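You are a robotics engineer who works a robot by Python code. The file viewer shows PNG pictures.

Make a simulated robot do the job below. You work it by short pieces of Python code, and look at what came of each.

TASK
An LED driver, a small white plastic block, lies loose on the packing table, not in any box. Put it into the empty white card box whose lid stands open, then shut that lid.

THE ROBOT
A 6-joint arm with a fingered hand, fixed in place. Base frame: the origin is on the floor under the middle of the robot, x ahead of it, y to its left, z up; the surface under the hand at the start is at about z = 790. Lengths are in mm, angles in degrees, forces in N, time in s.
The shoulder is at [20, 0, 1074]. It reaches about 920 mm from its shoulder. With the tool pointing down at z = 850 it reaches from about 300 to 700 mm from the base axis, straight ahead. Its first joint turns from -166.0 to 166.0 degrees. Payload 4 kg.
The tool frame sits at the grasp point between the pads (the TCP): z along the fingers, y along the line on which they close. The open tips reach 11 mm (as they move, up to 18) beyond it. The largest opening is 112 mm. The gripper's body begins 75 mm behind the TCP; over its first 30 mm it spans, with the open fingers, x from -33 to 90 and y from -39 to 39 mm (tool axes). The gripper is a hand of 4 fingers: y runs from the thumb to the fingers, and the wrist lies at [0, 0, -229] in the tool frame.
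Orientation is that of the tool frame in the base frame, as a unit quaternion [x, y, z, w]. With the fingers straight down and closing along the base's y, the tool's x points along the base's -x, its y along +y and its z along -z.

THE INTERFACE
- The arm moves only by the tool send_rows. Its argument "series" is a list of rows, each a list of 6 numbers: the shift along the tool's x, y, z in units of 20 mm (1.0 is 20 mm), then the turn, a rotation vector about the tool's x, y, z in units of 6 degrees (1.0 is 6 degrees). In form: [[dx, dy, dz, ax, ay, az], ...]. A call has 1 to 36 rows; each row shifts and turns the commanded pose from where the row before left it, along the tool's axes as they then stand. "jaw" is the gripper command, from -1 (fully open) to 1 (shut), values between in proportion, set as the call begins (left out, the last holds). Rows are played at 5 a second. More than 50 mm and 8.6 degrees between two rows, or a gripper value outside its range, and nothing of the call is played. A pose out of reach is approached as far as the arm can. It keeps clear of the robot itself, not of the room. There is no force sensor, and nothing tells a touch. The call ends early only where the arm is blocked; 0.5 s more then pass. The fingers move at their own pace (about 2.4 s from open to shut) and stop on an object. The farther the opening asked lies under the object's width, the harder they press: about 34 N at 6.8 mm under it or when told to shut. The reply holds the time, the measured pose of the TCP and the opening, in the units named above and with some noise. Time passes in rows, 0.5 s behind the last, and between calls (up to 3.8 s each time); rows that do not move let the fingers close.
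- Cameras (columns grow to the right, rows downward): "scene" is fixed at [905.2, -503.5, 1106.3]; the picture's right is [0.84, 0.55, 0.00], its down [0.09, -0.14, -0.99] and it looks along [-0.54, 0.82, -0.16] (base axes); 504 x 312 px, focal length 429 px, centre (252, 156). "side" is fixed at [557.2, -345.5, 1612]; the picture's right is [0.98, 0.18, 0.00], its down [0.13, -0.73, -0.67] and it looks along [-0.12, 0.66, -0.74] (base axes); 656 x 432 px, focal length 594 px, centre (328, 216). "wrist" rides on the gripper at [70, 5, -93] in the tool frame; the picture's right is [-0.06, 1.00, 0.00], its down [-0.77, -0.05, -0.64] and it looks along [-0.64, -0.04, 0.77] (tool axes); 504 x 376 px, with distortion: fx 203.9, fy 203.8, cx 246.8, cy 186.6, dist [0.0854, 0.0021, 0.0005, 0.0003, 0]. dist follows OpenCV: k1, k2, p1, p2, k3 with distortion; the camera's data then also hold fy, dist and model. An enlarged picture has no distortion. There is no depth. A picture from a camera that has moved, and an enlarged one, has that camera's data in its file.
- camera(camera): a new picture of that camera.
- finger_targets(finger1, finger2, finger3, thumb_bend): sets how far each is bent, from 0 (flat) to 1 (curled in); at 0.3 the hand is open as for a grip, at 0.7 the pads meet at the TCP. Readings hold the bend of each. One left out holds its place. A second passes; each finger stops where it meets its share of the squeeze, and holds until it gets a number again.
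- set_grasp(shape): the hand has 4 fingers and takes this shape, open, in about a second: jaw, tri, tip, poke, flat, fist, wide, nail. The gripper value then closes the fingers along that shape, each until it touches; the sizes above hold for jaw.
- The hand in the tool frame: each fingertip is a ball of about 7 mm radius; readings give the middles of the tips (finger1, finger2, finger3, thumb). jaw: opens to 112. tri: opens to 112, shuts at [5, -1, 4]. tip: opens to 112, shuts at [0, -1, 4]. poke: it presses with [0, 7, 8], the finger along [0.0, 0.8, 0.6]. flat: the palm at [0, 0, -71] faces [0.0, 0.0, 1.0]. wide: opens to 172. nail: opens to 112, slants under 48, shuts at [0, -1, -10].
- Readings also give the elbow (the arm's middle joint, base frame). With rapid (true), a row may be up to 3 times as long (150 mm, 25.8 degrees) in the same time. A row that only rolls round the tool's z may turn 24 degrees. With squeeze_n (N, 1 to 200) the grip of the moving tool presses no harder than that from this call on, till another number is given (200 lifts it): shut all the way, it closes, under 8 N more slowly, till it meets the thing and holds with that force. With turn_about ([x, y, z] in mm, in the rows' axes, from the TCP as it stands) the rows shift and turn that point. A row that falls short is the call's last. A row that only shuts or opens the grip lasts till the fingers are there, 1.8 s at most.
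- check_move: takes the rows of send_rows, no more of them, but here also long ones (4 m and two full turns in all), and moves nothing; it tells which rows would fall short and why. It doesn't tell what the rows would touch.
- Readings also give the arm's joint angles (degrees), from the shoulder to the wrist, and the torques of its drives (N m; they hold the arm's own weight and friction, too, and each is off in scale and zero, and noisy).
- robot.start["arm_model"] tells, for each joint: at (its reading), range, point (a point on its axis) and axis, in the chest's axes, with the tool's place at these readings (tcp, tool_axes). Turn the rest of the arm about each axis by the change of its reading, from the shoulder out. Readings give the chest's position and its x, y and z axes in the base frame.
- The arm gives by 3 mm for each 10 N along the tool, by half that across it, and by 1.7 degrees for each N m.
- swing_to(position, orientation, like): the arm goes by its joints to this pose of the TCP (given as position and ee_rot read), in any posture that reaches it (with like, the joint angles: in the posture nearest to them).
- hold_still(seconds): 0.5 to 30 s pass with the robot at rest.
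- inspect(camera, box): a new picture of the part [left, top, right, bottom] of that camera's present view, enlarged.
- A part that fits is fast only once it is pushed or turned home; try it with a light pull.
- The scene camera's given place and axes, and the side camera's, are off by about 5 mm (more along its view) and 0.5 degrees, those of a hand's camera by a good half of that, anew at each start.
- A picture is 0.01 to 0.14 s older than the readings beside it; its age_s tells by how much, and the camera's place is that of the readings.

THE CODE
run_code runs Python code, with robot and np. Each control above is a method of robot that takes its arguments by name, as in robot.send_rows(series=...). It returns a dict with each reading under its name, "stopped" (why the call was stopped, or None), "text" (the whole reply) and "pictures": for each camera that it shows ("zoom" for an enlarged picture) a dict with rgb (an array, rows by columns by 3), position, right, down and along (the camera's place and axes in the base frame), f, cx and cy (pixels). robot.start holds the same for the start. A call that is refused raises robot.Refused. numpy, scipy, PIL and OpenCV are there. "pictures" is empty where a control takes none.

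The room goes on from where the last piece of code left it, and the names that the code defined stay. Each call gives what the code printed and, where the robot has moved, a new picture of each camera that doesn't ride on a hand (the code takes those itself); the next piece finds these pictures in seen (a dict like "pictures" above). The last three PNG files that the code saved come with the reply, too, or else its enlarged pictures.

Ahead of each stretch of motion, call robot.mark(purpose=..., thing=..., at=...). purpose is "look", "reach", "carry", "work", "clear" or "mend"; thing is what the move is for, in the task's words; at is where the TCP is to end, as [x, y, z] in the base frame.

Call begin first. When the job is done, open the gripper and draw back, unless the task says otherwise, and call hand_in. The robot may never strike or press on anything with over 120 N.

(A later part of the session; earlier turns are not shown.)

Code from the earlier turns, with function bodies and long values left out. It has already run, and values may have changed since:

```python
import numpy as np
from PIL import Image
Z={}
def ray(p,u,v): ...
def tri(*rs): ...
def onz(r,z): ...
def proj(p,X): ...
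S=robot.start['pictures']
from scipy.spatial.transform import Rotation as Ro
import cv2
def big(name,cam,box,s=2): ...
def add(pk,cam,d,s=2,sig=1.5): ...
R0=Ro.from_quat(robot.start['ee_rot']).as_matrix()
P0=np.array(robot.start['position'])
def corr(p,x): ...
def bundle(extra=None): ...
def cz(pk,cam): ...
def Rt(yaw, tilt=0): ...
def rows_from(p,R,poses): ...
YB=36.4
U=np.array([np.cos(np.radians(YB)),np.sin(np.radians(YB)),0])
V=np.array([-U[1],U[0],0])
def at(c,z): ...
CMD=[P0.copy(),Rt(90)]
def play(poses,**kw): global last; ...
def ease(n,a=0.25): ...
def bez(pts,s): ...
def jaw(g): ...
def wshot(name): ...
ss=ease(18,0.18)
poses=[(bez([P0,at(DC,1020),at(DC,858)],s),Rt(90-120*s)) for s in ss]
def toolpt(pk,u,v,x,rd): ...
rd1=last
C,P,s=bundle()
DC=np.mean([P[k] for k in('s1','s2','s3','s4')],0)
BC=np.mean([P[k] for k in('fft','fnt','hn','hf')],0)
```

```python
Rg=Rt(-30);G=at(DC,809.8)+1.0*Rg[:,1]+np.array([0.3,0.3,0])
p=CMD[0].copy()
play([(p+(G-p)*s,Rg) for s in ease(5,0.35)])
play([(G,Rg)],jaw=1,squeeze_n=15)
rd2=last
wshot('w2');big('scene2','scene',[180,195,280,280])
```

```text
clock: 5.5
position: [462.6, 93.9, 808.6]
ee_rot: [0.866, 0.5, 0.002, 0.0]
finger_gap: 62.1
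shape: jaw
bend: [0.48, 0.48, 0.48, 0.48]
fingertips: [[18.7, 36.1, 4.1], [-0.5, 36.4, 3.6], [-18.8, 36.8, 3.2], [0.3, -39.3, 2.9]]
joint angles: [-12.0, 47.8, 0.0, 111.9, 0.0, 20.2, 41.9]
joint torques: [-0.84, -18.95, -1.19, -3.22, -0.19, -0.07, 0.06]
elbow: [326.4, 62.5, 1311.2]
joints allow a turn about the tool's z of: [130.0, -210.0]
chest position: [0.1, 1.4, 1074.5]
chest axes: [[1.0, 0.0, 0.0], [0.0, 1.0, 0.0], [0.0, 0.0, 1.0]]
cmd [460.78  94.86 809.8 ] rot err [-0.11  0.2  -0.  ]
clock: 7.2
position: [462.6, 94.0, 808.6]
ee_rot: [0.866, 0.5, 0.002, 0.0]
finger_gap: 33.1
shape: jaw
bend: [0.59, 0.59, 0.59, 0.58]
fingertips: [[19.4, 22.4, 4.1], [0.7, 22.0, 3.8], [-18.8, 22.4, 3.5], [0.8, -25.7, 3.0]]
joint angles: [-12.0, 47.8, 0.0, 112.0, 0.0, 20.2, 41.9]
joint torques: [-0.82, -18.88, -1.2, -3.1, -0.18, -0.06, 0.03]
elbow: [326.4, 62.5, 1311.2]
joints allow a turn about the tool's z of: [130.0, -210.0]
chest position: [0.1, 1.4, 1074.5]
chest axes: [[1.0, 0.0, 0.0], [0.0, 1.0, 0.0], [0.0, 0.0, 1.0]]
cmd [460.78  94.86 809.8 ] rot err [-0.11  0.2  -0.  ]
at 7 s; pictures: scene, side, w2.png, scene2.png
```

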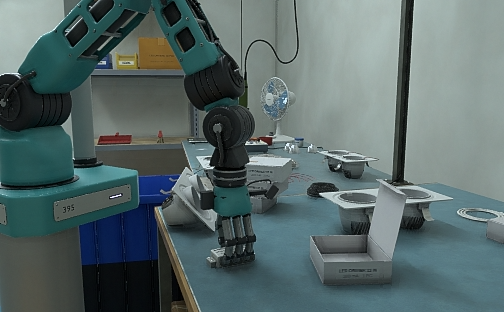

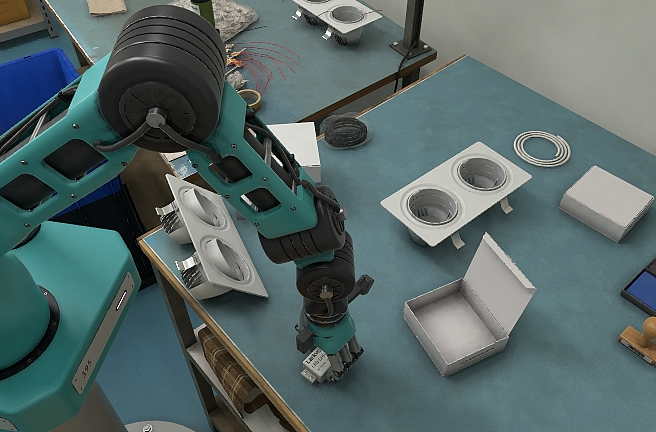

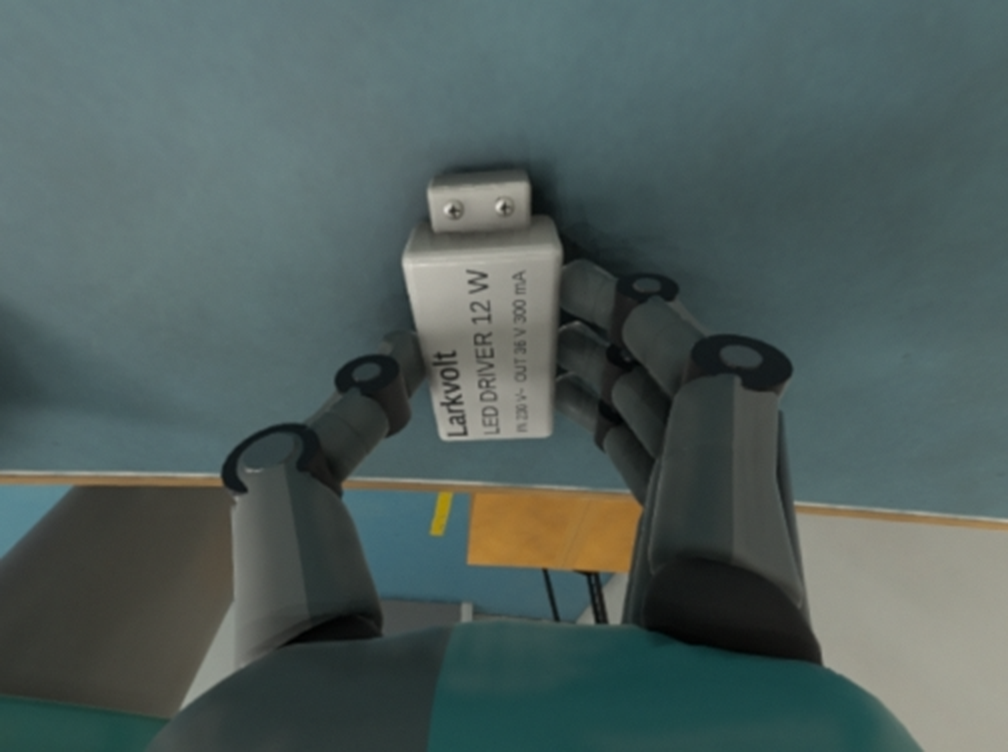

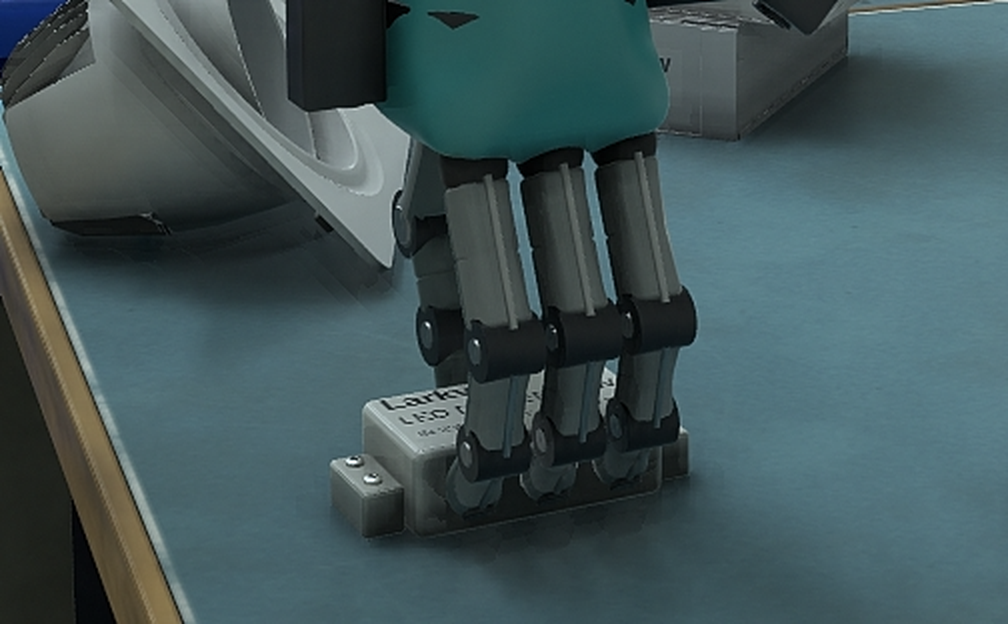

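```python
for n,u,v,x in [('th j2',367,372,8),('th j1',268,452,9),('f j2',647,286,26.5),('f j1',741,355,27.5)]:
    print(n,toolpt('w2',u/2,v/2,x,rd2))
T=at(BC-3*U,857)
robot.mark(purpose='carry',thing='LED driver into the open card box',at=[float(T[0]),float(T[1]),810.])
p=CMD[0].copy();poses=[]
n=16
ss=ease(n,0.25)
for i,s_ in enumerate(ss):
    t=(i+1)/n
    k=np.clip((t-0.12)/0.76,0,1);k=k*k*(3-2*k)
    poses.append((bez([p,at(p,900),at(T,885)-25*U,T],s_),Rt(-30+(YB+30)*k)))
for q,Q in poses: print(q,round((q-BC)@U,1),round(np.degrees(np.arctan2(Q[1,1],Q[0,1])),1))
play(poses)
rd3=last
wshot('w3');big('scene3','scene',[285,150,435,295]);big('side3','side',[385,225,545,390])
```

```text
th j2 [  8.   -31.3  -15.45]
th j1 [  9.   -44.36 -40.46]
f j2 [ 26.5   34.52 -13.24]
f j1 [ 27.5   41.73 -39.62]
[460.84  94.89 812.63] -203.5 -30.0
[461.64  95.23 820.62] -202.6 -30.0
[464.95  96.64 832.58] -199.1 -28.5
[473.26 100.21 846.68] -190.3 -24.8
[487.16 106.19 859.25] -175.6 -19.4
[504.71 113.8  868.41] -156.9 -12.6
[524.84 122.59 874.46] -135.5 -4.9
[546.46 132.13 877.74] -112.4 3.2
[568.49 141.97 878.56] -88.9 11.3
[589.85 151.68 877.23] -65.9 19.0
[609.46 160.82 874.09] -44.7 25.8
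[626.22 168.94 869.45] -26.4 31.2
[637.7  174.86 864.42] -13.7 34.9
[643.66 178.25 860.4 ] -6.8 36.4
[646.21 179.89 857.86] -3.8 36.4
[646.88 180.36 857.  ] -3.0 36.4
clock: 10.6
position: [647.7, 179.7, 856.8]
ee_rot: [0.451, 0.893, 0.0, -0.002]
finger_gap: 33.2
shape: jaw
bend: [0.59, 0.59, 0.59, 0.57]
fingertips: [[19.2, 22.0, 4.8], [0.7, 22.0, 3.8], [-18.8, 22.4, 3.5], [-0.7, -25.6, 3.2]]
joint angles: [-15.9, 66.2, 0.0, 52.5, -0.4, 61.3, -20.1]
joint torques: [-0.9, -25.52, -1.23, -5.87, -0.24, -0.04, 0.08]
elbow: [379.2, 100.8, 1199.4]
joints allow a turn about the tool's z of: [190.0, -150.0]
chest position: [0.1, 1.4, 1074.5]
chest axes: [[1.0, 0.0, 0.0], [0.0, 1.0, 0.0], [0.0, 0.0, 1.0]]
cmd [646.88 180.36 857.  ] rot err [ 0.1   0.2  -0.01]
at 11 s; pictures: scene, side, w3.png, scene3.png, side3.png
```

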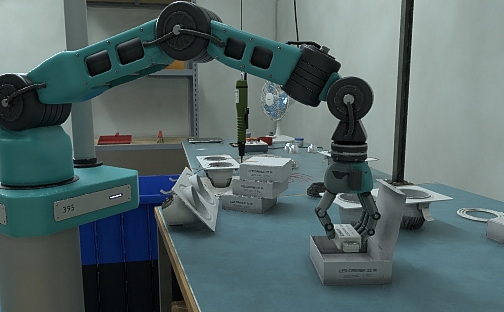

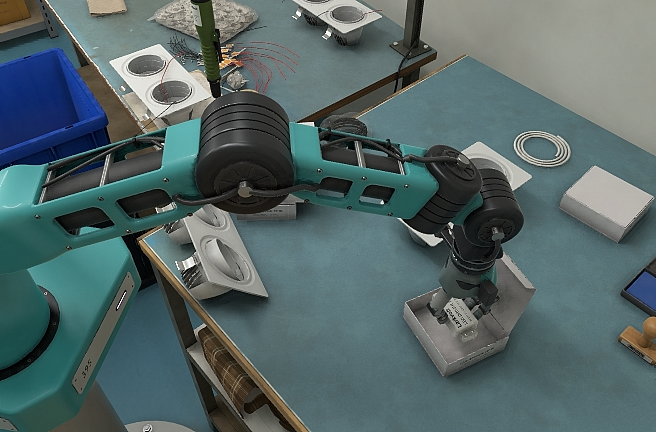

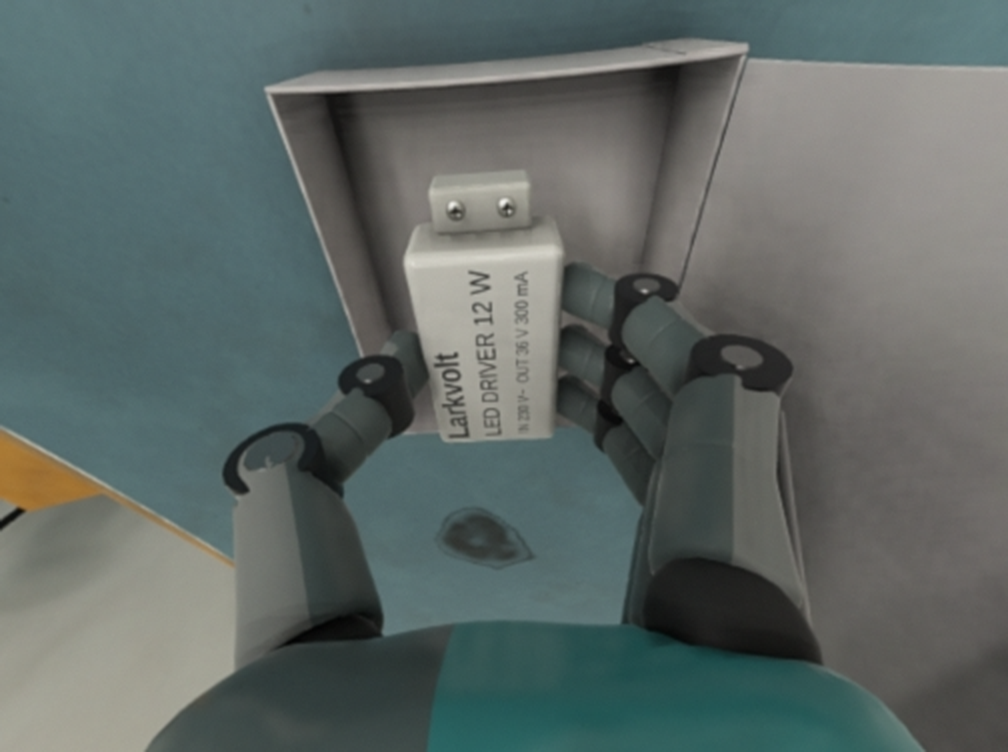

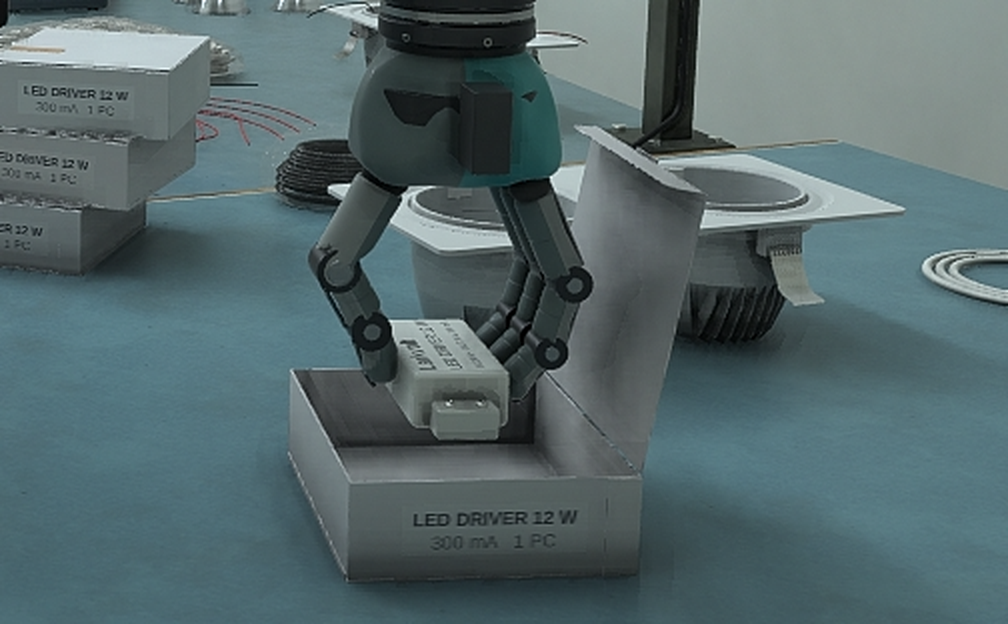

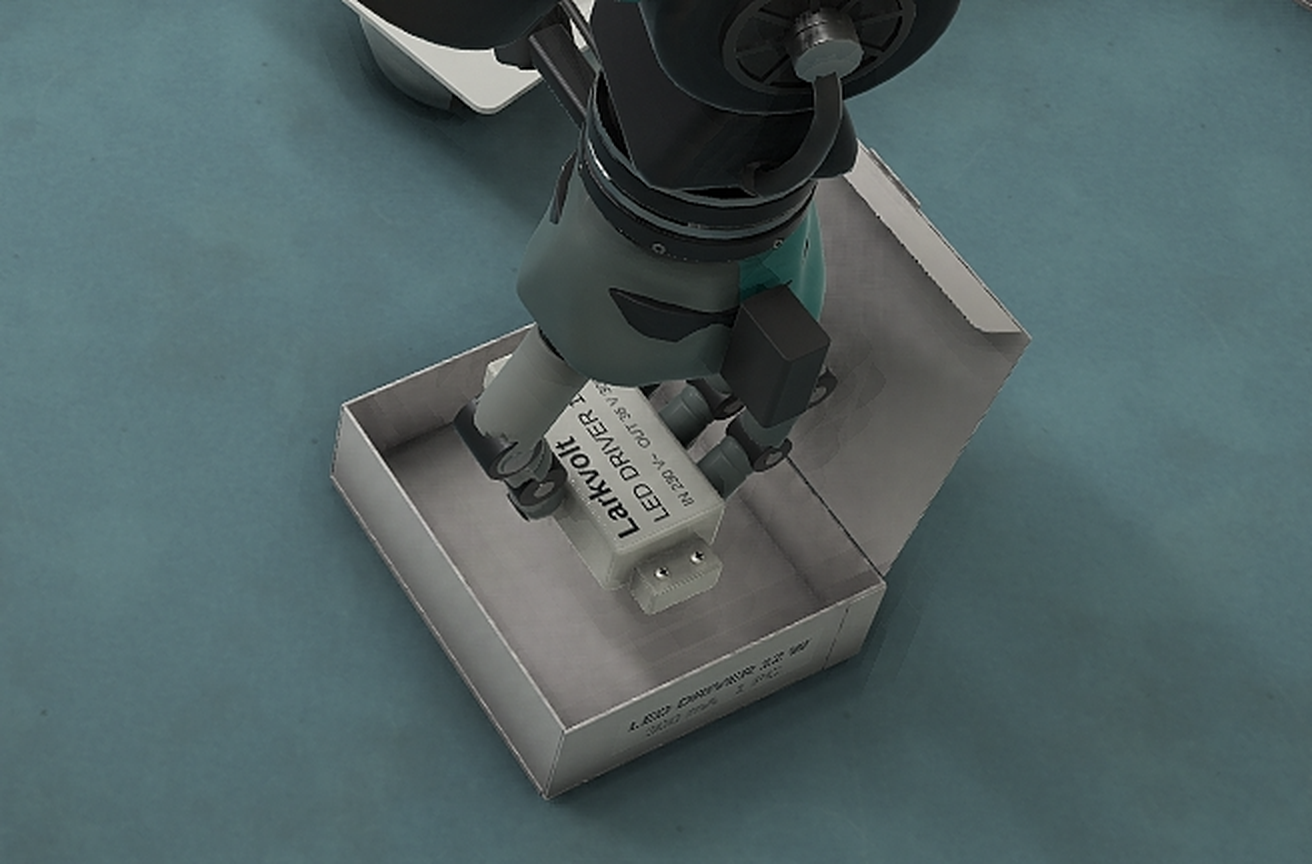

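```python
def wray(pk,u,v):
    p=cz(pk,'wrist');K=np.array([[p['f'],0,p['cx']],[0,p['fy'],p['cy']],[0,0,1.]])
    n=cv2.undistortPoints(np.array([[[u,v]]],float),K,np.array(p['dist'],float))[0,0]
    d=p['along']+n[0]*p['right']+n[1]*p['down'];return p['position'],d/np.linalg.norm(d)
def uvz(X): return np.array([(X-BC)@U,(X-BC)@V,X[2]])
for n,u,v in [('fft',265,90),('hf',747,48)]:
    X=onz(wray('w3',u/2,v/2),830.1);print(n,X,P[n],uvz(X))
for k in P: print(k,uvz(P[k]))
def onv(r,v):
    o,d=r;return o+d*(v-(o-BC)@V)/(d@V)
print('TCP',uvz(np.array(rd3['position'])))
for n,u,v,vv in [('f j1',572,284,-29),('f j1 out',592,284,-29),('f j2',551,353,-28),('f j2 out',568,353,-28),('th j1',338,273,-11),('th j1 out',308,265,5),('th j2',372,333,-10),('th j2 out',350,330,5)]:
    print(n,uvz(onv(ray(cz('scene3','scene'),u/2,v/2),vv)))
print('screws',uvz(tri(ray(cz('scene3','scene'),450/2,402/2),ray(cz('side3','side'),662/2,573/2))[0]),uvz(tri(ray(cz('scene3','scene'),480/2,402/2),ray(cz('side3','side'),697/2,557/2))[0]))
print('far screws',toolpt('w3',455/2,211/2,39,rd3),toolpt('w3',506/2,208/2,39,rd3))
for k,(a,b) in {'lidnear':((998,697),(718,317)),'tabn':((769,422),(577,216)),'tabf':((668,306),(517,178)),'flapn':((885,678),(595,287)),'flapf':((418,135),(333,117)),'flaproot':((978,684),(702,309))}.items():
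    print(k,uvz(tri(ray(cz('side_lid','side'),a[0]/2,a[1]/2),ray(cz('scene_lid','scene'),b[0]/2,b[1]/2))[0]))
print('inner floor corner',uvz(tri(ray(cz('side_box2','side'),651/2,159/2),ray(cz('scene_box','scene'),269,207))[0]))
```

```text
fft [571.08 198.36 830.1 ] [569.45 198.42 830.12] [-53.33  59.46 830.1 ]
hf [658.7 262.9 830.1] [657.59 263.64 830.05] [ 55.49  59.42 830.1 ]
ffb [-55.21  60.32 791.69]
fft [-54.6   60.48 830.12]
fnb [-54.89 -60.8  791.55]
fnt [-54.88 -60.54 830.15]
hf [ 55.04  60.67 830.05]
hn [ 54.44 -60.61 830.11]
lf [ 74.56  58.64 937.2 ]
ln [ 74.47 -59.36 937.04]
s1 [-242.6    32.37  804.39]
s2 [-237.77   21.4   804.44]
s3 [-170.87   63.55  804.34]
s4 [-166.12   52.53  804.28]
TCP [ -2.73  -1.02 856.8 ]
f j1 [ 36.52 -29.   894.75]
f j1 out [ 44.34 -29.   894.59]
f j2 [ 29.81 -28.   866.87]
f j2 out [ 36.51 -28.   866.72]
th j1 [-50.45 -11.   895.33]
th j1 out [-59.14   5.   893.95]
th j2 [-36.13 -10.   870.22]
th j2 out [-41.53   5.   866.51]
screws [-12.48 -39.61 852.36] [ -0.7  -39.52 852.12]
far screws [39.   -7.56  4.97] [39.    4.25  4.72]
lidnear [ 74.44 -59.48 937.08]
tabn [ 74.94 -11.3  938.59]
tabf [ 74.94  10.56 938.78]
flapn [ 61.68 -51.76 939.28]
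flapf [ 62.55  50.29 938.9 ]
flaproot [ 73.33 -56.88 937.42]
inner floor corner [ 53.93  59.92 794.21]
at 11 s; pictures: none, as the robot has not moved
```

```python
Rb=Rt(YB);T2=at(BC-1.3*U+0.8*V,810.2)
p=CMD[0].copy()
play([(p+(T2-p)*s,Rb) for s in ease(7,0.4)])
robot.mark(purpose='clear',thing='LED driver, let go in the box',at=[float(v) for v in T2])
play([(T2,Rb)],jaw=jaw(45))
rd4=last
wshot('w4');big('scene4','scene',[285,150,435,295]);big('side4','side',[385,225,545,390])
```

```text
clock: 12.3
position: [649.2, 182.2, 810.8]
ee_rot: [0.451, 0.893, 0.001, -0.001]
finger_gap: 33.7
shape: jaw
bend: [0.59, 0.59, 0.59, 0.57]
fingertips: [[19.2, 22.0, 4.8], [0.7, 22.0, 3.8], [-18.8, 22.4, 3.5], [0.0, -25.8, 2.8]]
joint angles: [-16.0, 70.6, 0.0, 51.2, -0.4, 58.1, -20.0]
joint torques: [-0.24, -22.13, -1.13, -5.16, -0.12, -0.12, 0.02]
elbow: [383.3, 103.2, 1167.5]
joints allow a turn about the tool's z of: [190.0, -150.0]
chest position: [-0.0, 1.4, 1074.5]
chest axes: [[1.0, 0.0, 0.0001], [0.0, 1.0, 0.0], [-0.0001, 0.0, 1.0]]
cmd [647.77 182.02 810.2 ] rot err [-0.05  0.15 -0.01]
clock: 13.8
position: [648.8, 182.2, 810.4]
ee_rot: [0.452, 0.892, 0.002, -0.001]
finger_gap: 45.0
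shape: jaw
bend: [0.55, 0.54, 0.54, 0.54]
fingertips: [[18.8, 28.4, 4.5], [-0.5, 29.2, 4.0], [-18.7, 27.6, 4.0], [-0.4, -30.8, 3.7]]
joint angles: [-16.0, 70.8, 0.0, 51.2, -0.4, 58.0, -20.0]
joint torques: [-0.87, -25.14, -1.16, -5.86, -0.23, 0.05, 0.05]
elbow: [382.9, 104.1, 1166.3]
joints allow a turn about the tool's z of: [190.0, -150.0]
chest position: [0.1, 1.4, 1074.5]
chest axes: [[1.0, 0.0, 0.0], [0.0, 1.0, 0.0], [0.0, 0.0, 1.0]]
cmd [647.77 182.02 810.2 ] rot err [-0.15  0.21  0.15]
at 14 s; pictures: scene, side, w4.png, scene4.png, side4.png
```

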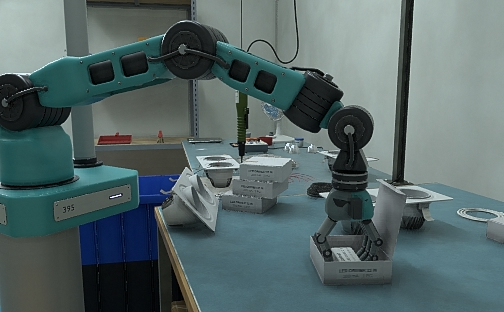

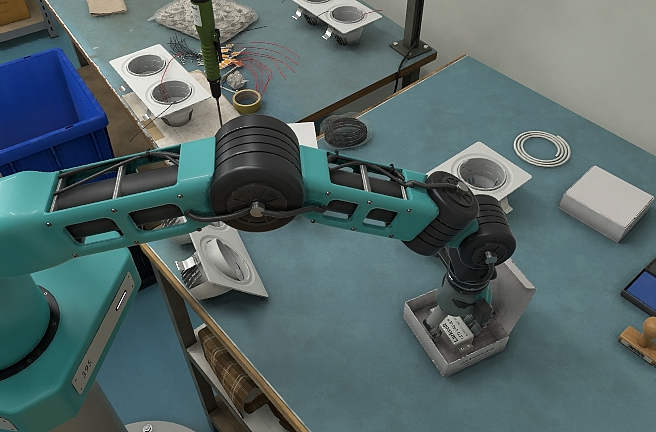

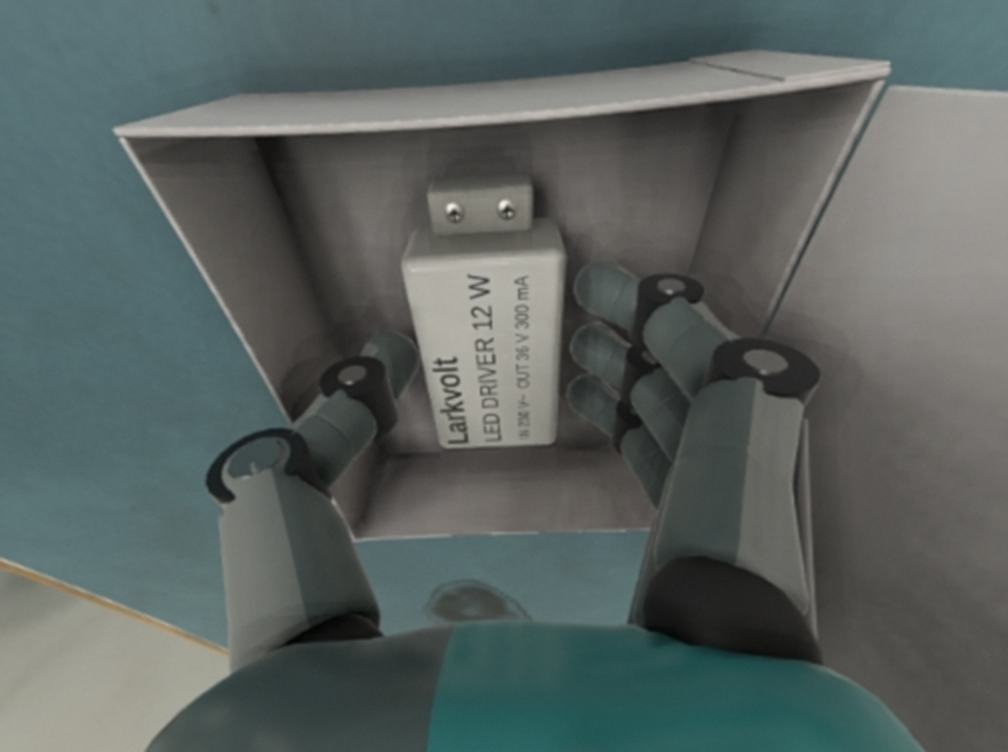

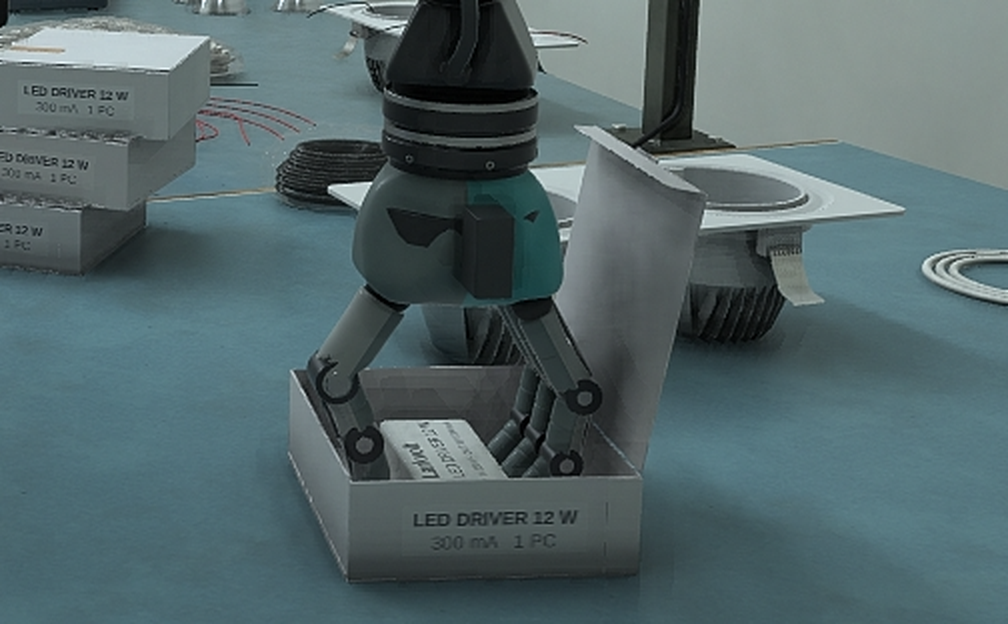

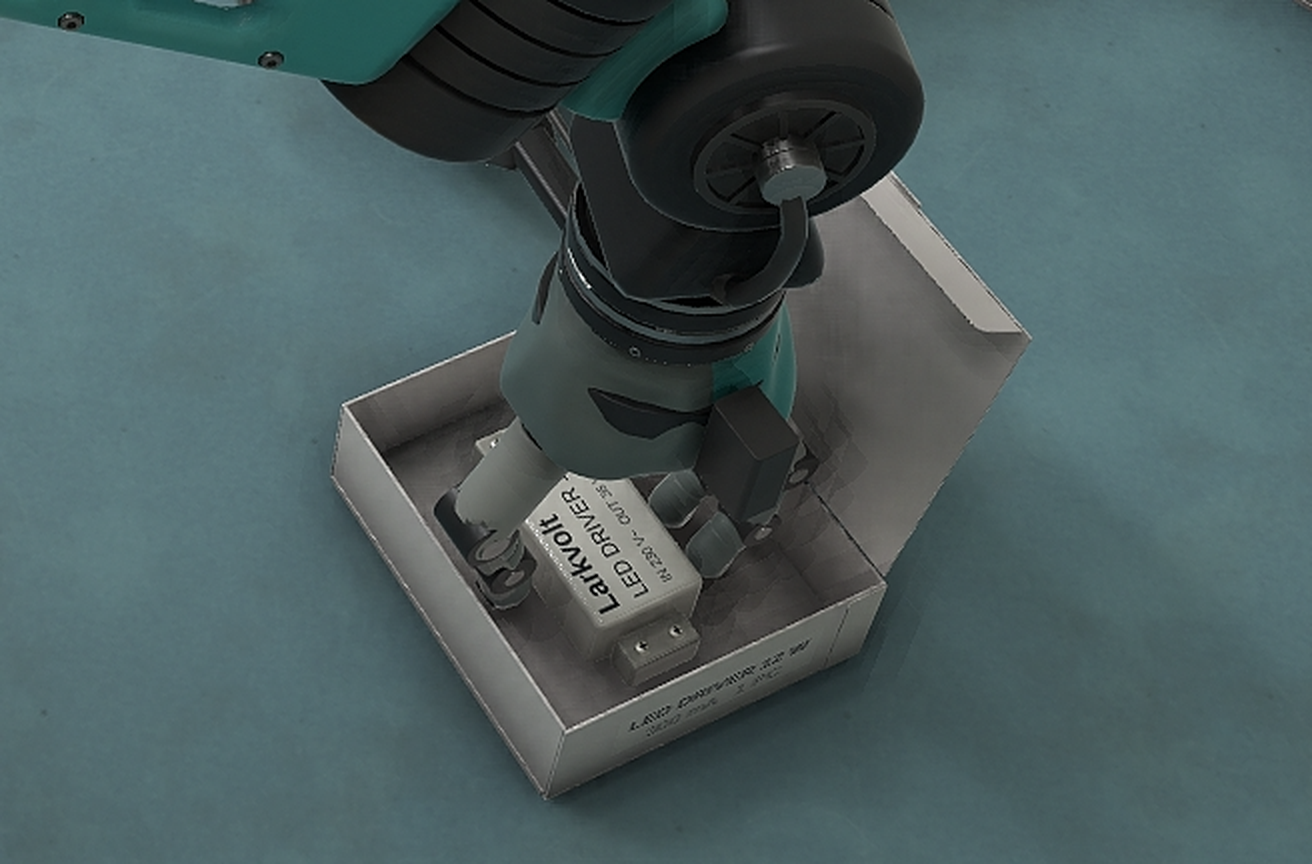

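```python
from scipy.interpolate import CubicSpline
H=np.array([55.0,830.6]);TIP=np.array([0,28.4,4.2])
def W(u,z,v=0): return at(BC+u*U+v*V,z)
def pose_tip(u,z,tilt):
    R=Rt(YB,tilt);return W(u,z)-R@TIP,R
def arc(th,r=96,off=7.7):
    a=np.radians(th);return H+r*np.array([-np.cos(a),np.sin(a)])+off*np.array([np.sin(a),np.cos(a)])
chain=[[(28.4,4.2,7),(39,-14,7.5),(44,-40,8.5),(24,-72,9)],[(-31,3.5,7),(-35,-16,7.5),(-47,-41,9.5),(-27,-72,9)],[(30,-80,9),(28,-160,9)]]
def clear(q,Q,obst):
    m=1e9
    for c in chain:
        for a,b in zip(c,c[1:]):
            for t in np.linspace(0,1,8):
                y,z,r=np.array(a)*(1-t)+np.array(b)*t
                X=uvz(q+Q@np.array([0,y,z]))[[0,2]]
                m=min(m,np.linalg.norm(obst-X,axis=1).min()-r)
    return m
seg=lambda a,b:np.linspace(a,b,60)
obst=np.vstack([seg(H,(75.5,939)),seg((74,937.5),(61.5,939.5)),seg((-54,793),(-54,830)),seg((54,793),(54,830))])
u0,_,z0=uvz(CMD[0]+CMD[1]@TIP);print(u0,z0,arc(100.4),arc(100.4,off=14))
e=arc(100.4,r=96.5,off=13.5)
kn=np.array([[u0,z0,0],[u0-0.3,z0+22,0],[u0,z0+60,2],[u0+5,z0+105,6],[47,947,11],[68,960,14],[86,950,15],[e[0]+1.8,e[1]+10,15],[e[0],e[1],15]])
d=np.r_[0,np.cumsum(np.linalg.norm(np.diff(kn[:,:2],axis=0),axis=1))]
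cs=CubicSpline(d,kn,bc_type='natural')
# slower over the top of the lid
tt=np.linspace(0,1,1001);vv=np.interp(tt,[0,.2,.45,.65,.85,1],[0,1,1,.6,.45,0]);sv=np.cumsum(vv);sv/=sv[-1]
n=17;path=[cs(d[-1]*np.interp((i+1)/n,tt,sv)) for i in range(n)]
posesL=[pose_tip(*k) for k in path]
for k,(q,Q) in zip(path,posesL): print(k,round(clear(q,Q,obst),1))
sw=[pose_tip(*arc(t),15-10*(100-t)/100) for t in np.linspace(100,0,11)]
print(robot.check_move(series=rows_from(CMD[0],CMD[1],posesL+sw))['text'])
```

```text
27.09999999999998 806.0 [ 79.9  923.63] [ 86.1 922.5]
[ 27.06 808.94  -0.03] 7.5
[ 26.93 817.65  -0.08] 9.5
[ 26.76 832.15   0.1 ] 12.5
[ 26.74 851.35   1.  ] 16.8
[ 27.33 871.     2.37] 21.0
[ 28.91 890.61   3.96] 11.9
[ 31.91 910.03   5.89] 12.0
[ 37.   928.84   8.24] 11.3
[ 45.25 944.67  10.62] 10.1
[ 56.56 956.14  12.68] 10.4
[ 68.93 959.99  14.08] 14.4
[ 80.22 956.16  14.78] 10.8
[ 86.91 947.99  15.02] 7.5
[ 88.05 938.34  15.02] 5.6
[ 86.98 929.78  14.99] 6.0
[ 86.03 924.73  15.  ] 6.0
[ 85.7  923.08  15.  ] 6.0
every row is in reach
fingertips at the last pose, as now bent (base frame): [[605.0, 173.0, 838.0], [617.0, 159.0, 838.0], [629.0, 143.0, 838.0], [569.0, 123.0, 834.0]]
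at 14 s; pictures: scene, side
```

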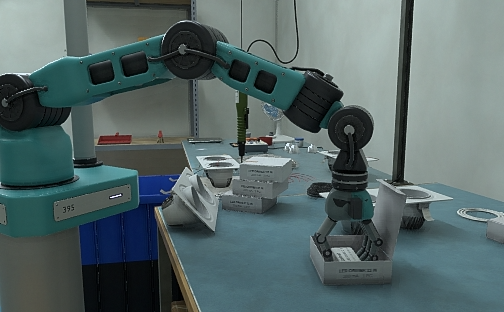

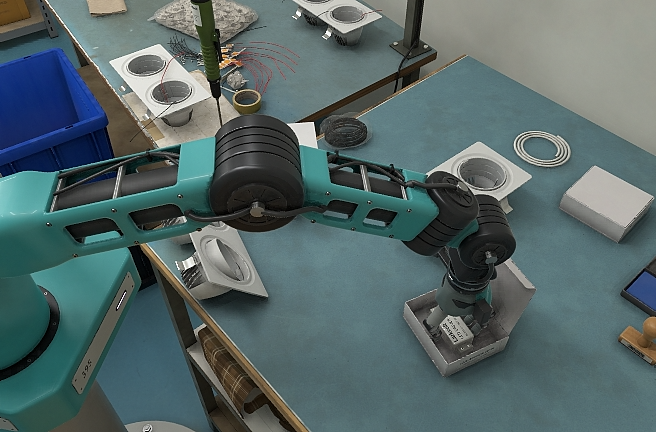

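```python
kn=np.array([[u0,z0,0],[u0-0.3,z0+22,0],[u0,z0+60,2],[u0+4,z0+105,6],[46,949,11],[68,963,14],[88,952,15],[e[0]+3.5,e[1]+10,15],[e[0],e[1],15]])
d=np.r_[0,np.cumsum(np.linalg.norm(np.diff(kn[:,:2],axis=0),axis=1))]
cs=CubicSpline(d,kn,bc_type='natural')
path=[cs(d[-1]*np.interp((i+1)/n,tt,sv)) for i in range(n)]
posesL=[pose_tip(*k) for k in path]
print([round(clear(q,Q,obst),1) for q,Q in posesL])
robot.mark(purpose='reach',thing='open lid of the card box',at=[float(v) for v in posesL[-1][0]])
play(posesL)
def tips(rd):
    R=Ro.from_quat(rd['ee_rot']).as_matrix()
    return np.array([uvz(np.array(rd['position'])+R@np.array(t)) for t in rd['fingertips']])
print(tips(last))
wshot('w5');big('scene5','scene',[295,140,435,295]);big('side5','side',[385,225,545,390])
```

```text
[np.float64(7.5), np.float64(9.6), np.float64(12.7), np.float64(17.1), np.float64(20.4), np.float64(12.0), np.float64(13.0), np.float64(13.0), np.float64(11.1), np.float64(14.1), np.float64(17.0), np.float64(13.1), np.float64(9.9), np.float64(7.7), np.float64(7.2), np.float64(6.3), np.float64(6.0)]
clock: 17.5
position: [694.5, 216.5, 918.5]
ee_rot: [0.447, 0.885, 0.115, 0.058]
finger_gap: 45.3
shape: jaw
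bend: [0.54, 0.54, 0.54, 0.54]
fingertips: [[19.4, 28.8, 3.7], [-0.5, 29.2, 4.0], [-18.7, 27.6, 4.0], [-0.4, -30.8, 3.7]]
joint angles: [-15.1, 62.6, 0.0, 49.6, -8.9, 53.5, -13.5]
joint torques: [-0.32, -24.82, -1.22, -6.08, -0.22, -0.27, 0.02]
elbow: [369.5, 94.9, 1219.6]
joints allow a turn about the tool's z of: [180.0, -160.0]
chest position: [0.1, 1.4, 1074.5]
chest axes: [[1.0, 0.0, 0.0], [0.0, 1.0, 0.0], [0.0, 0.0, 1.0]]
cmd [695.31 216.08 919.78] rot err [ 0.2   0.01 -0.  ]
[[ 85.56  20.23 922.28]
 [ 86.03   0.33 922.09]
 [ 84.48 -17.87 921.68]
 [ 27.94   0.42 907.05]]
at 18 s; pictures: scene, side, w5.png, scene5.png, side5.png
```

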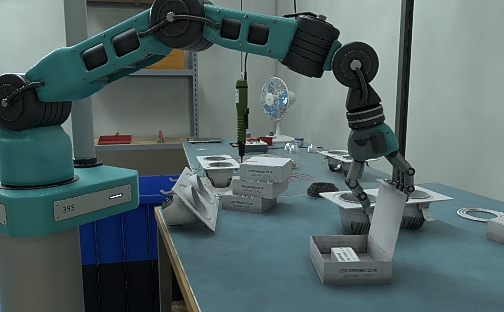

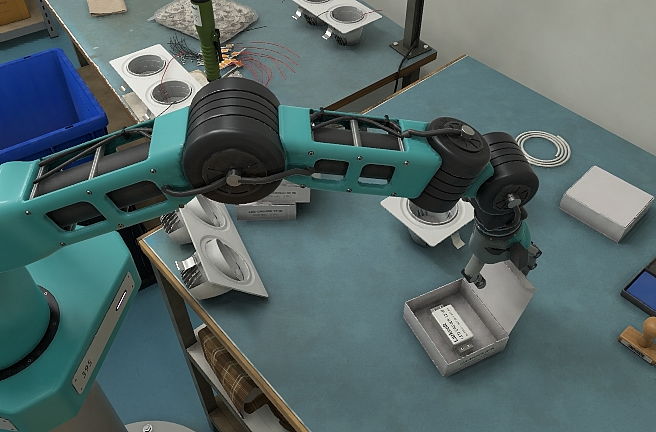

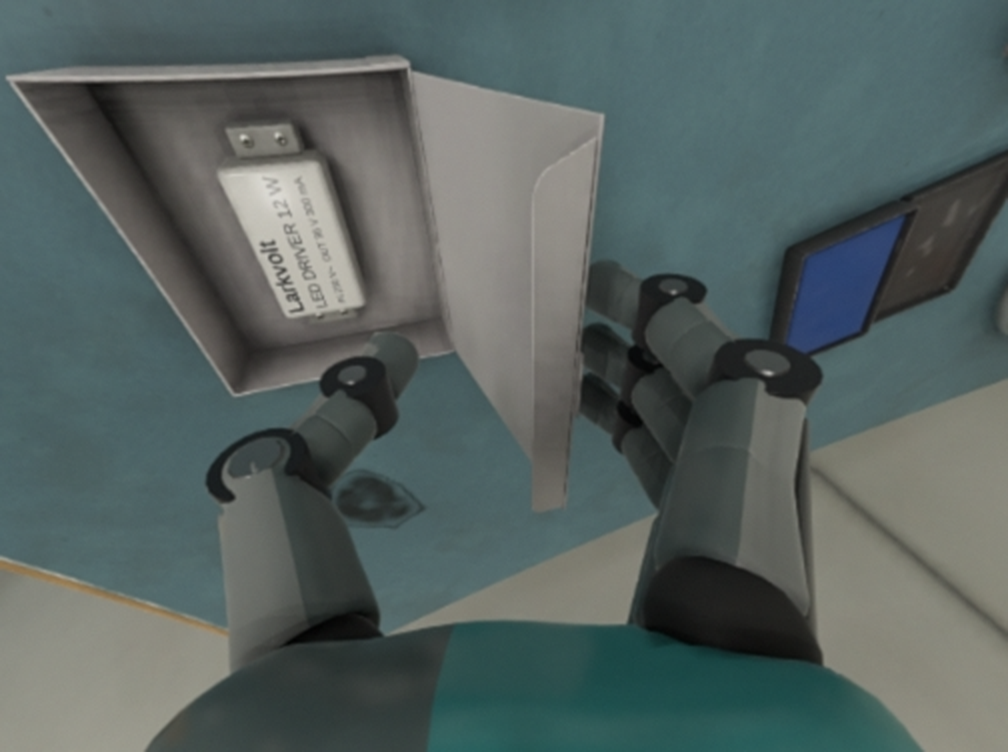

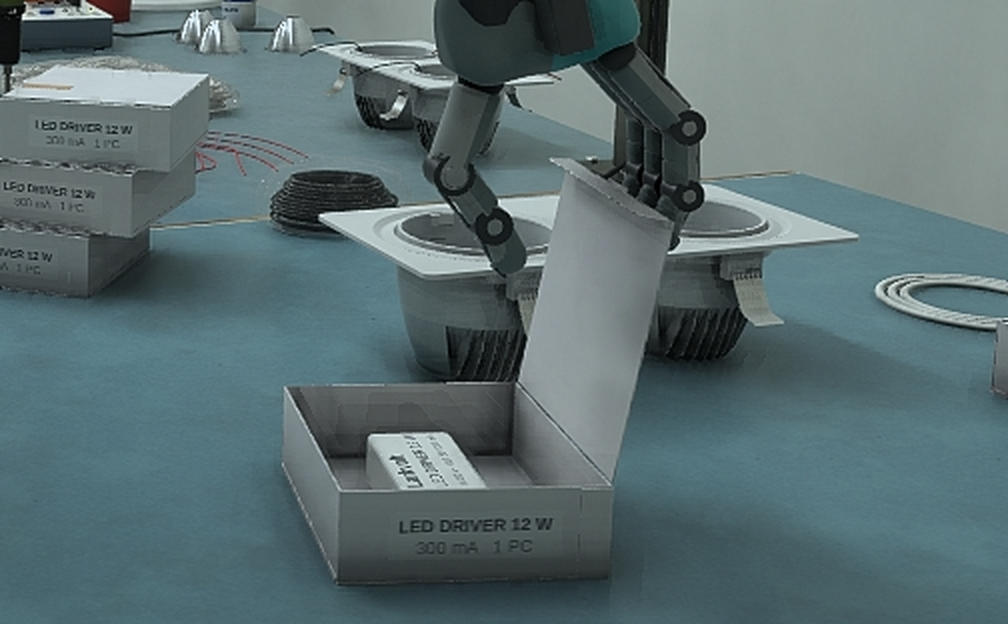

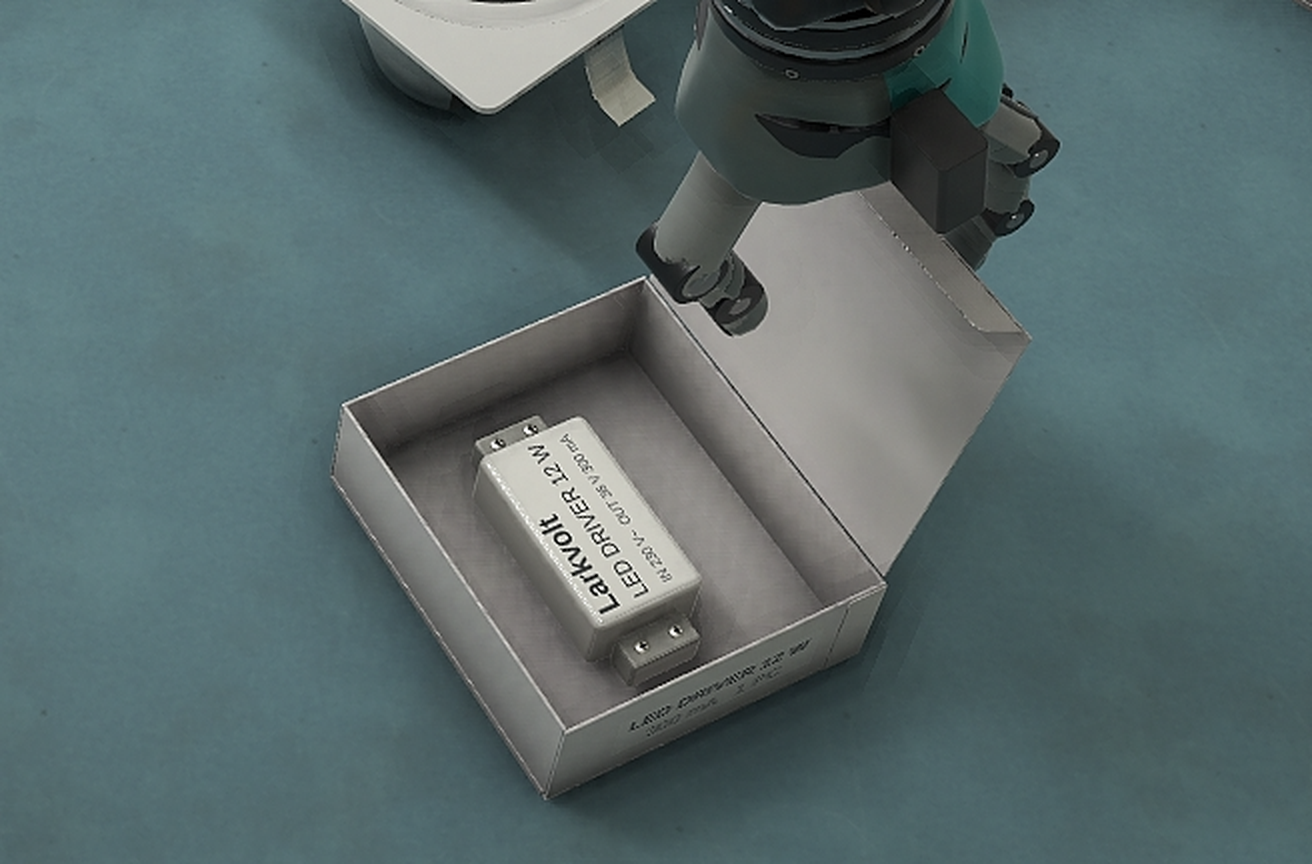

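```python
def lidpose(t,r=96.5,off=7.7): return pose_tip(*arc(t,r,off),15-10*(100-t)/100)
ths=104+(11-104)*ease(17,0.25)
posesS=[lidpose(t) for t in ths]
print([round(float(clear(q,Q,obst[120:])),1) for q,Q in posesS])
robot.mark(purpose='work',thing='lid of the card box, swung shut',at=[float(v) for v in lidpose(0)[0]])
play(posesS)
print(tips(last))
wshot('w6');big('scene6','scene',[285,205,405,295]);big('side6','side',[385,265,525,390])
```

```text
[75.4, 78.3, 83.0, 89.6, 89.5, 83.6, 77.6, 71.8, 66.0, 60.5, 55.2, 50.5, 46.4, 36.7, 29.5, 25.3, 23.9]
clock: 21.3
position: [596.7, 142.0, 857.4]
ee_rot: [0.451, 0.891, 0.048, 0.024]
finger_gap: 45.4
shape: jaw
bend: [0.54, 0.54, 0.54, 0.54]
fingertips: [[19.4, 28.8, 3.7], [-0.5, 29.2, 4.0], [-18.7, 27.6, 4.0], [-0.4, -30.8, 3.7]]
joint angles: [-12.5, 53.5, 0.0, 82.5, -3.2, 38.2, -21.7]
joint torques: [-0.69, -22.43, -1.07, -4.88, -0.28, -0.11, 0.02]
elbow: [347.0, 70.7, 1277.8]
joints allow a turn about the tool's z of: [190.0, -150.0]
chest position: [0.1, 1.4, 1074.5]
chest axes: [[1.0, 0.0, 0.0], [0.0, 1.0, 0.0], [0.0, 0.0, 1.0]]
cmd [595.41 142.42 857.73] rot err [-0.05  0.02  0.1 ]
[[-37.09  18.25 856.82]
 [-36.69  -1.65 856.55]
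 [-38.31 -19.85 856.37]
 [-96.38  -1.45 850.42]]
at 21 s; pictures: scene, side, w6.png, scene6.png, side6.png
```

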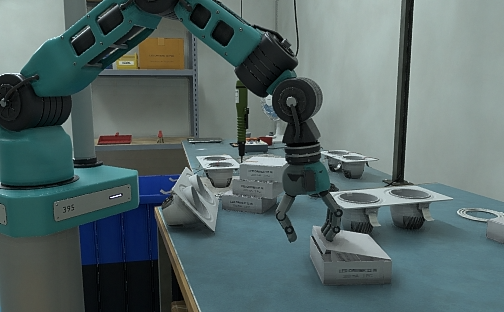

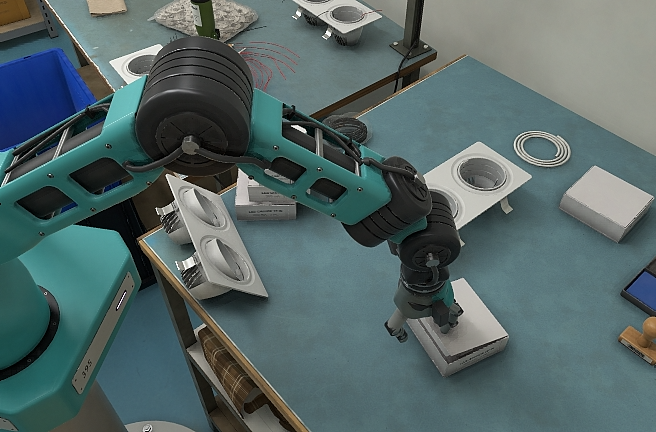

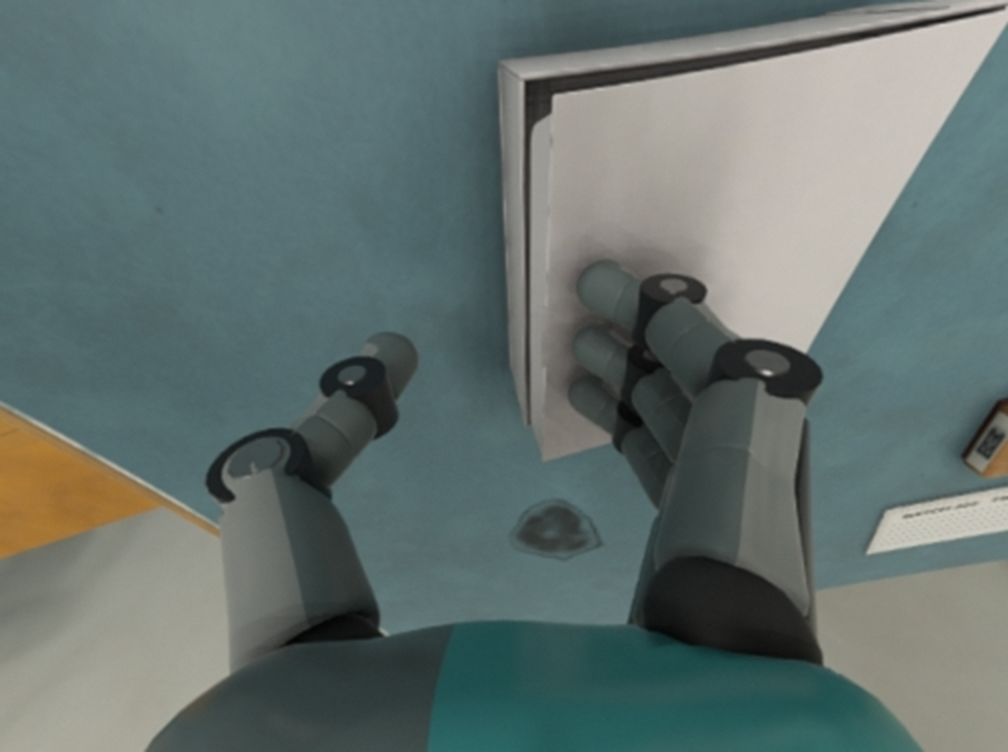

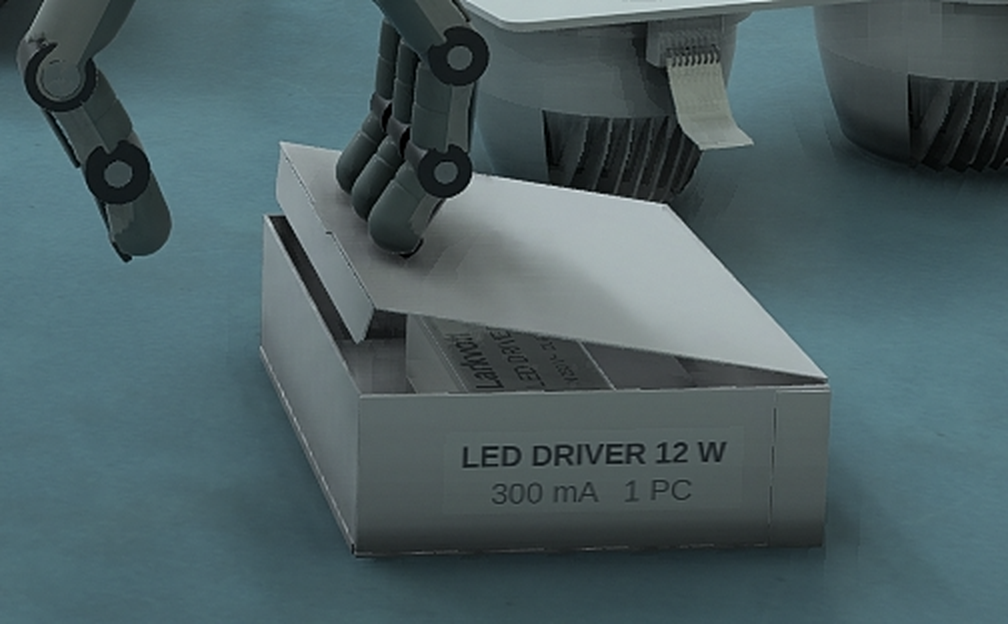

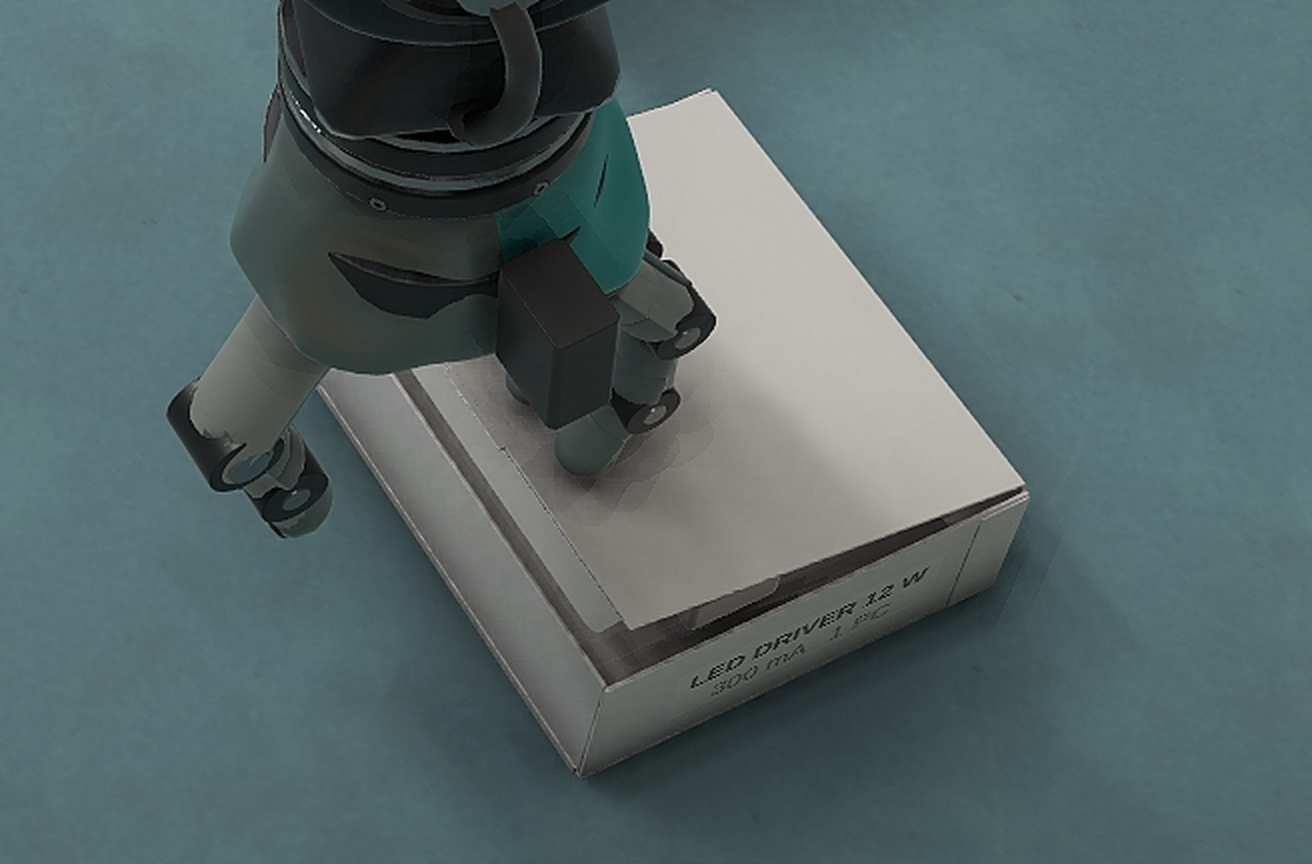

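```python
for k,(a,b) in {'lid near corner':((627,629),(376,309)),'fnt':((607,688),(360,396)),'hn':((1028,491),(830,386)),'lid hinge near':((1025,484),(828,379)),'flap tip near':((598,631),(358,343))}.items():
    X,e_=tri(ray(cz('side6','side'),a[0]/2,a[1]/2),ray(cz('scene6','scene'),b[0]/2,b[1]/2));print(k,uvz(X),e_)
print(arc(11,96.5),arc(0,96.5))
```

```text
lid near corner [-51.45 -58.57 850.12] [0.1, 0.1]
fnt [-54.61 -60.26 830.  ] [0.3, 0.3]
hn [ 55.23 -60.19 829.5 ] [0.0, 0.0]
lid hinge near [ 55.13 -58.94 830.67] [0.0, 0.0]
flap tip near [-53.29 -52.08 839.56] [0.6, 0.6]
[-38.26 856.57] [-41.5 838.3]
at 21 s; pictures: none, as the robot has not moved
```

```python
tq0=last['joint torques']
poses=[lidpose(t) for t in (9,6.3,3.8,1.8,0.4,-0.45)]
play(poses)
print(tips(last),np.array(last['joint torques'])-tq0)
wshot('w7');big('scene7','scene',[285,205,405,295]);big('side7','side',[385,265,525,390])
```

```text
clock: 23.0
position: [595.1, 140.5, 839.2]
ee_rot: [0.452, 0.891, 0.04, 0.02]
finger_gap: 45.3
shape: jaw
bend: [0.54, 0.54, 0.55, 0.54]
fingertips: [[19.4, 28.8, 3.7], [-0.5, 29.2, 4.0], [-18.7, 27.6, 4.0], [-0.4, -30.8, 3.7]]
joint angles: [-12.6, 55.4, 0.0, 82.0, -2.6, 37.9, -22.0]
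joint torques: [-0.93, -20.29, -1.16, -4.45, -0.14, -0.01, 0.01]
elbow: [351.1, 73.3, 1265.5]
joints allow a turn about the tool's z of: [190.0, -150.0]
chest position: [0.1, 1.4, 1074.5]
chest axes: [[1.0, 0.0, 0.0], [0.0, 1.0, 0.0], [0.0, 0.0, 1.0]]
cmd [592.78 140.48 839.27] rot err [-0.17  0.01  0.2 ]
[[-39.25  17.94 838.1 ]
 [-38.89  -1.96 837.82]
 [-40.55 -20.16 837.67]
 [-98.68  -1.65 832.76]] [-0.24  2.14 -0.09  0.43  0.14  0.1  -0.01]
at 23 s; pictures: scene, side, w7.png, scene7.png, side7.png
```

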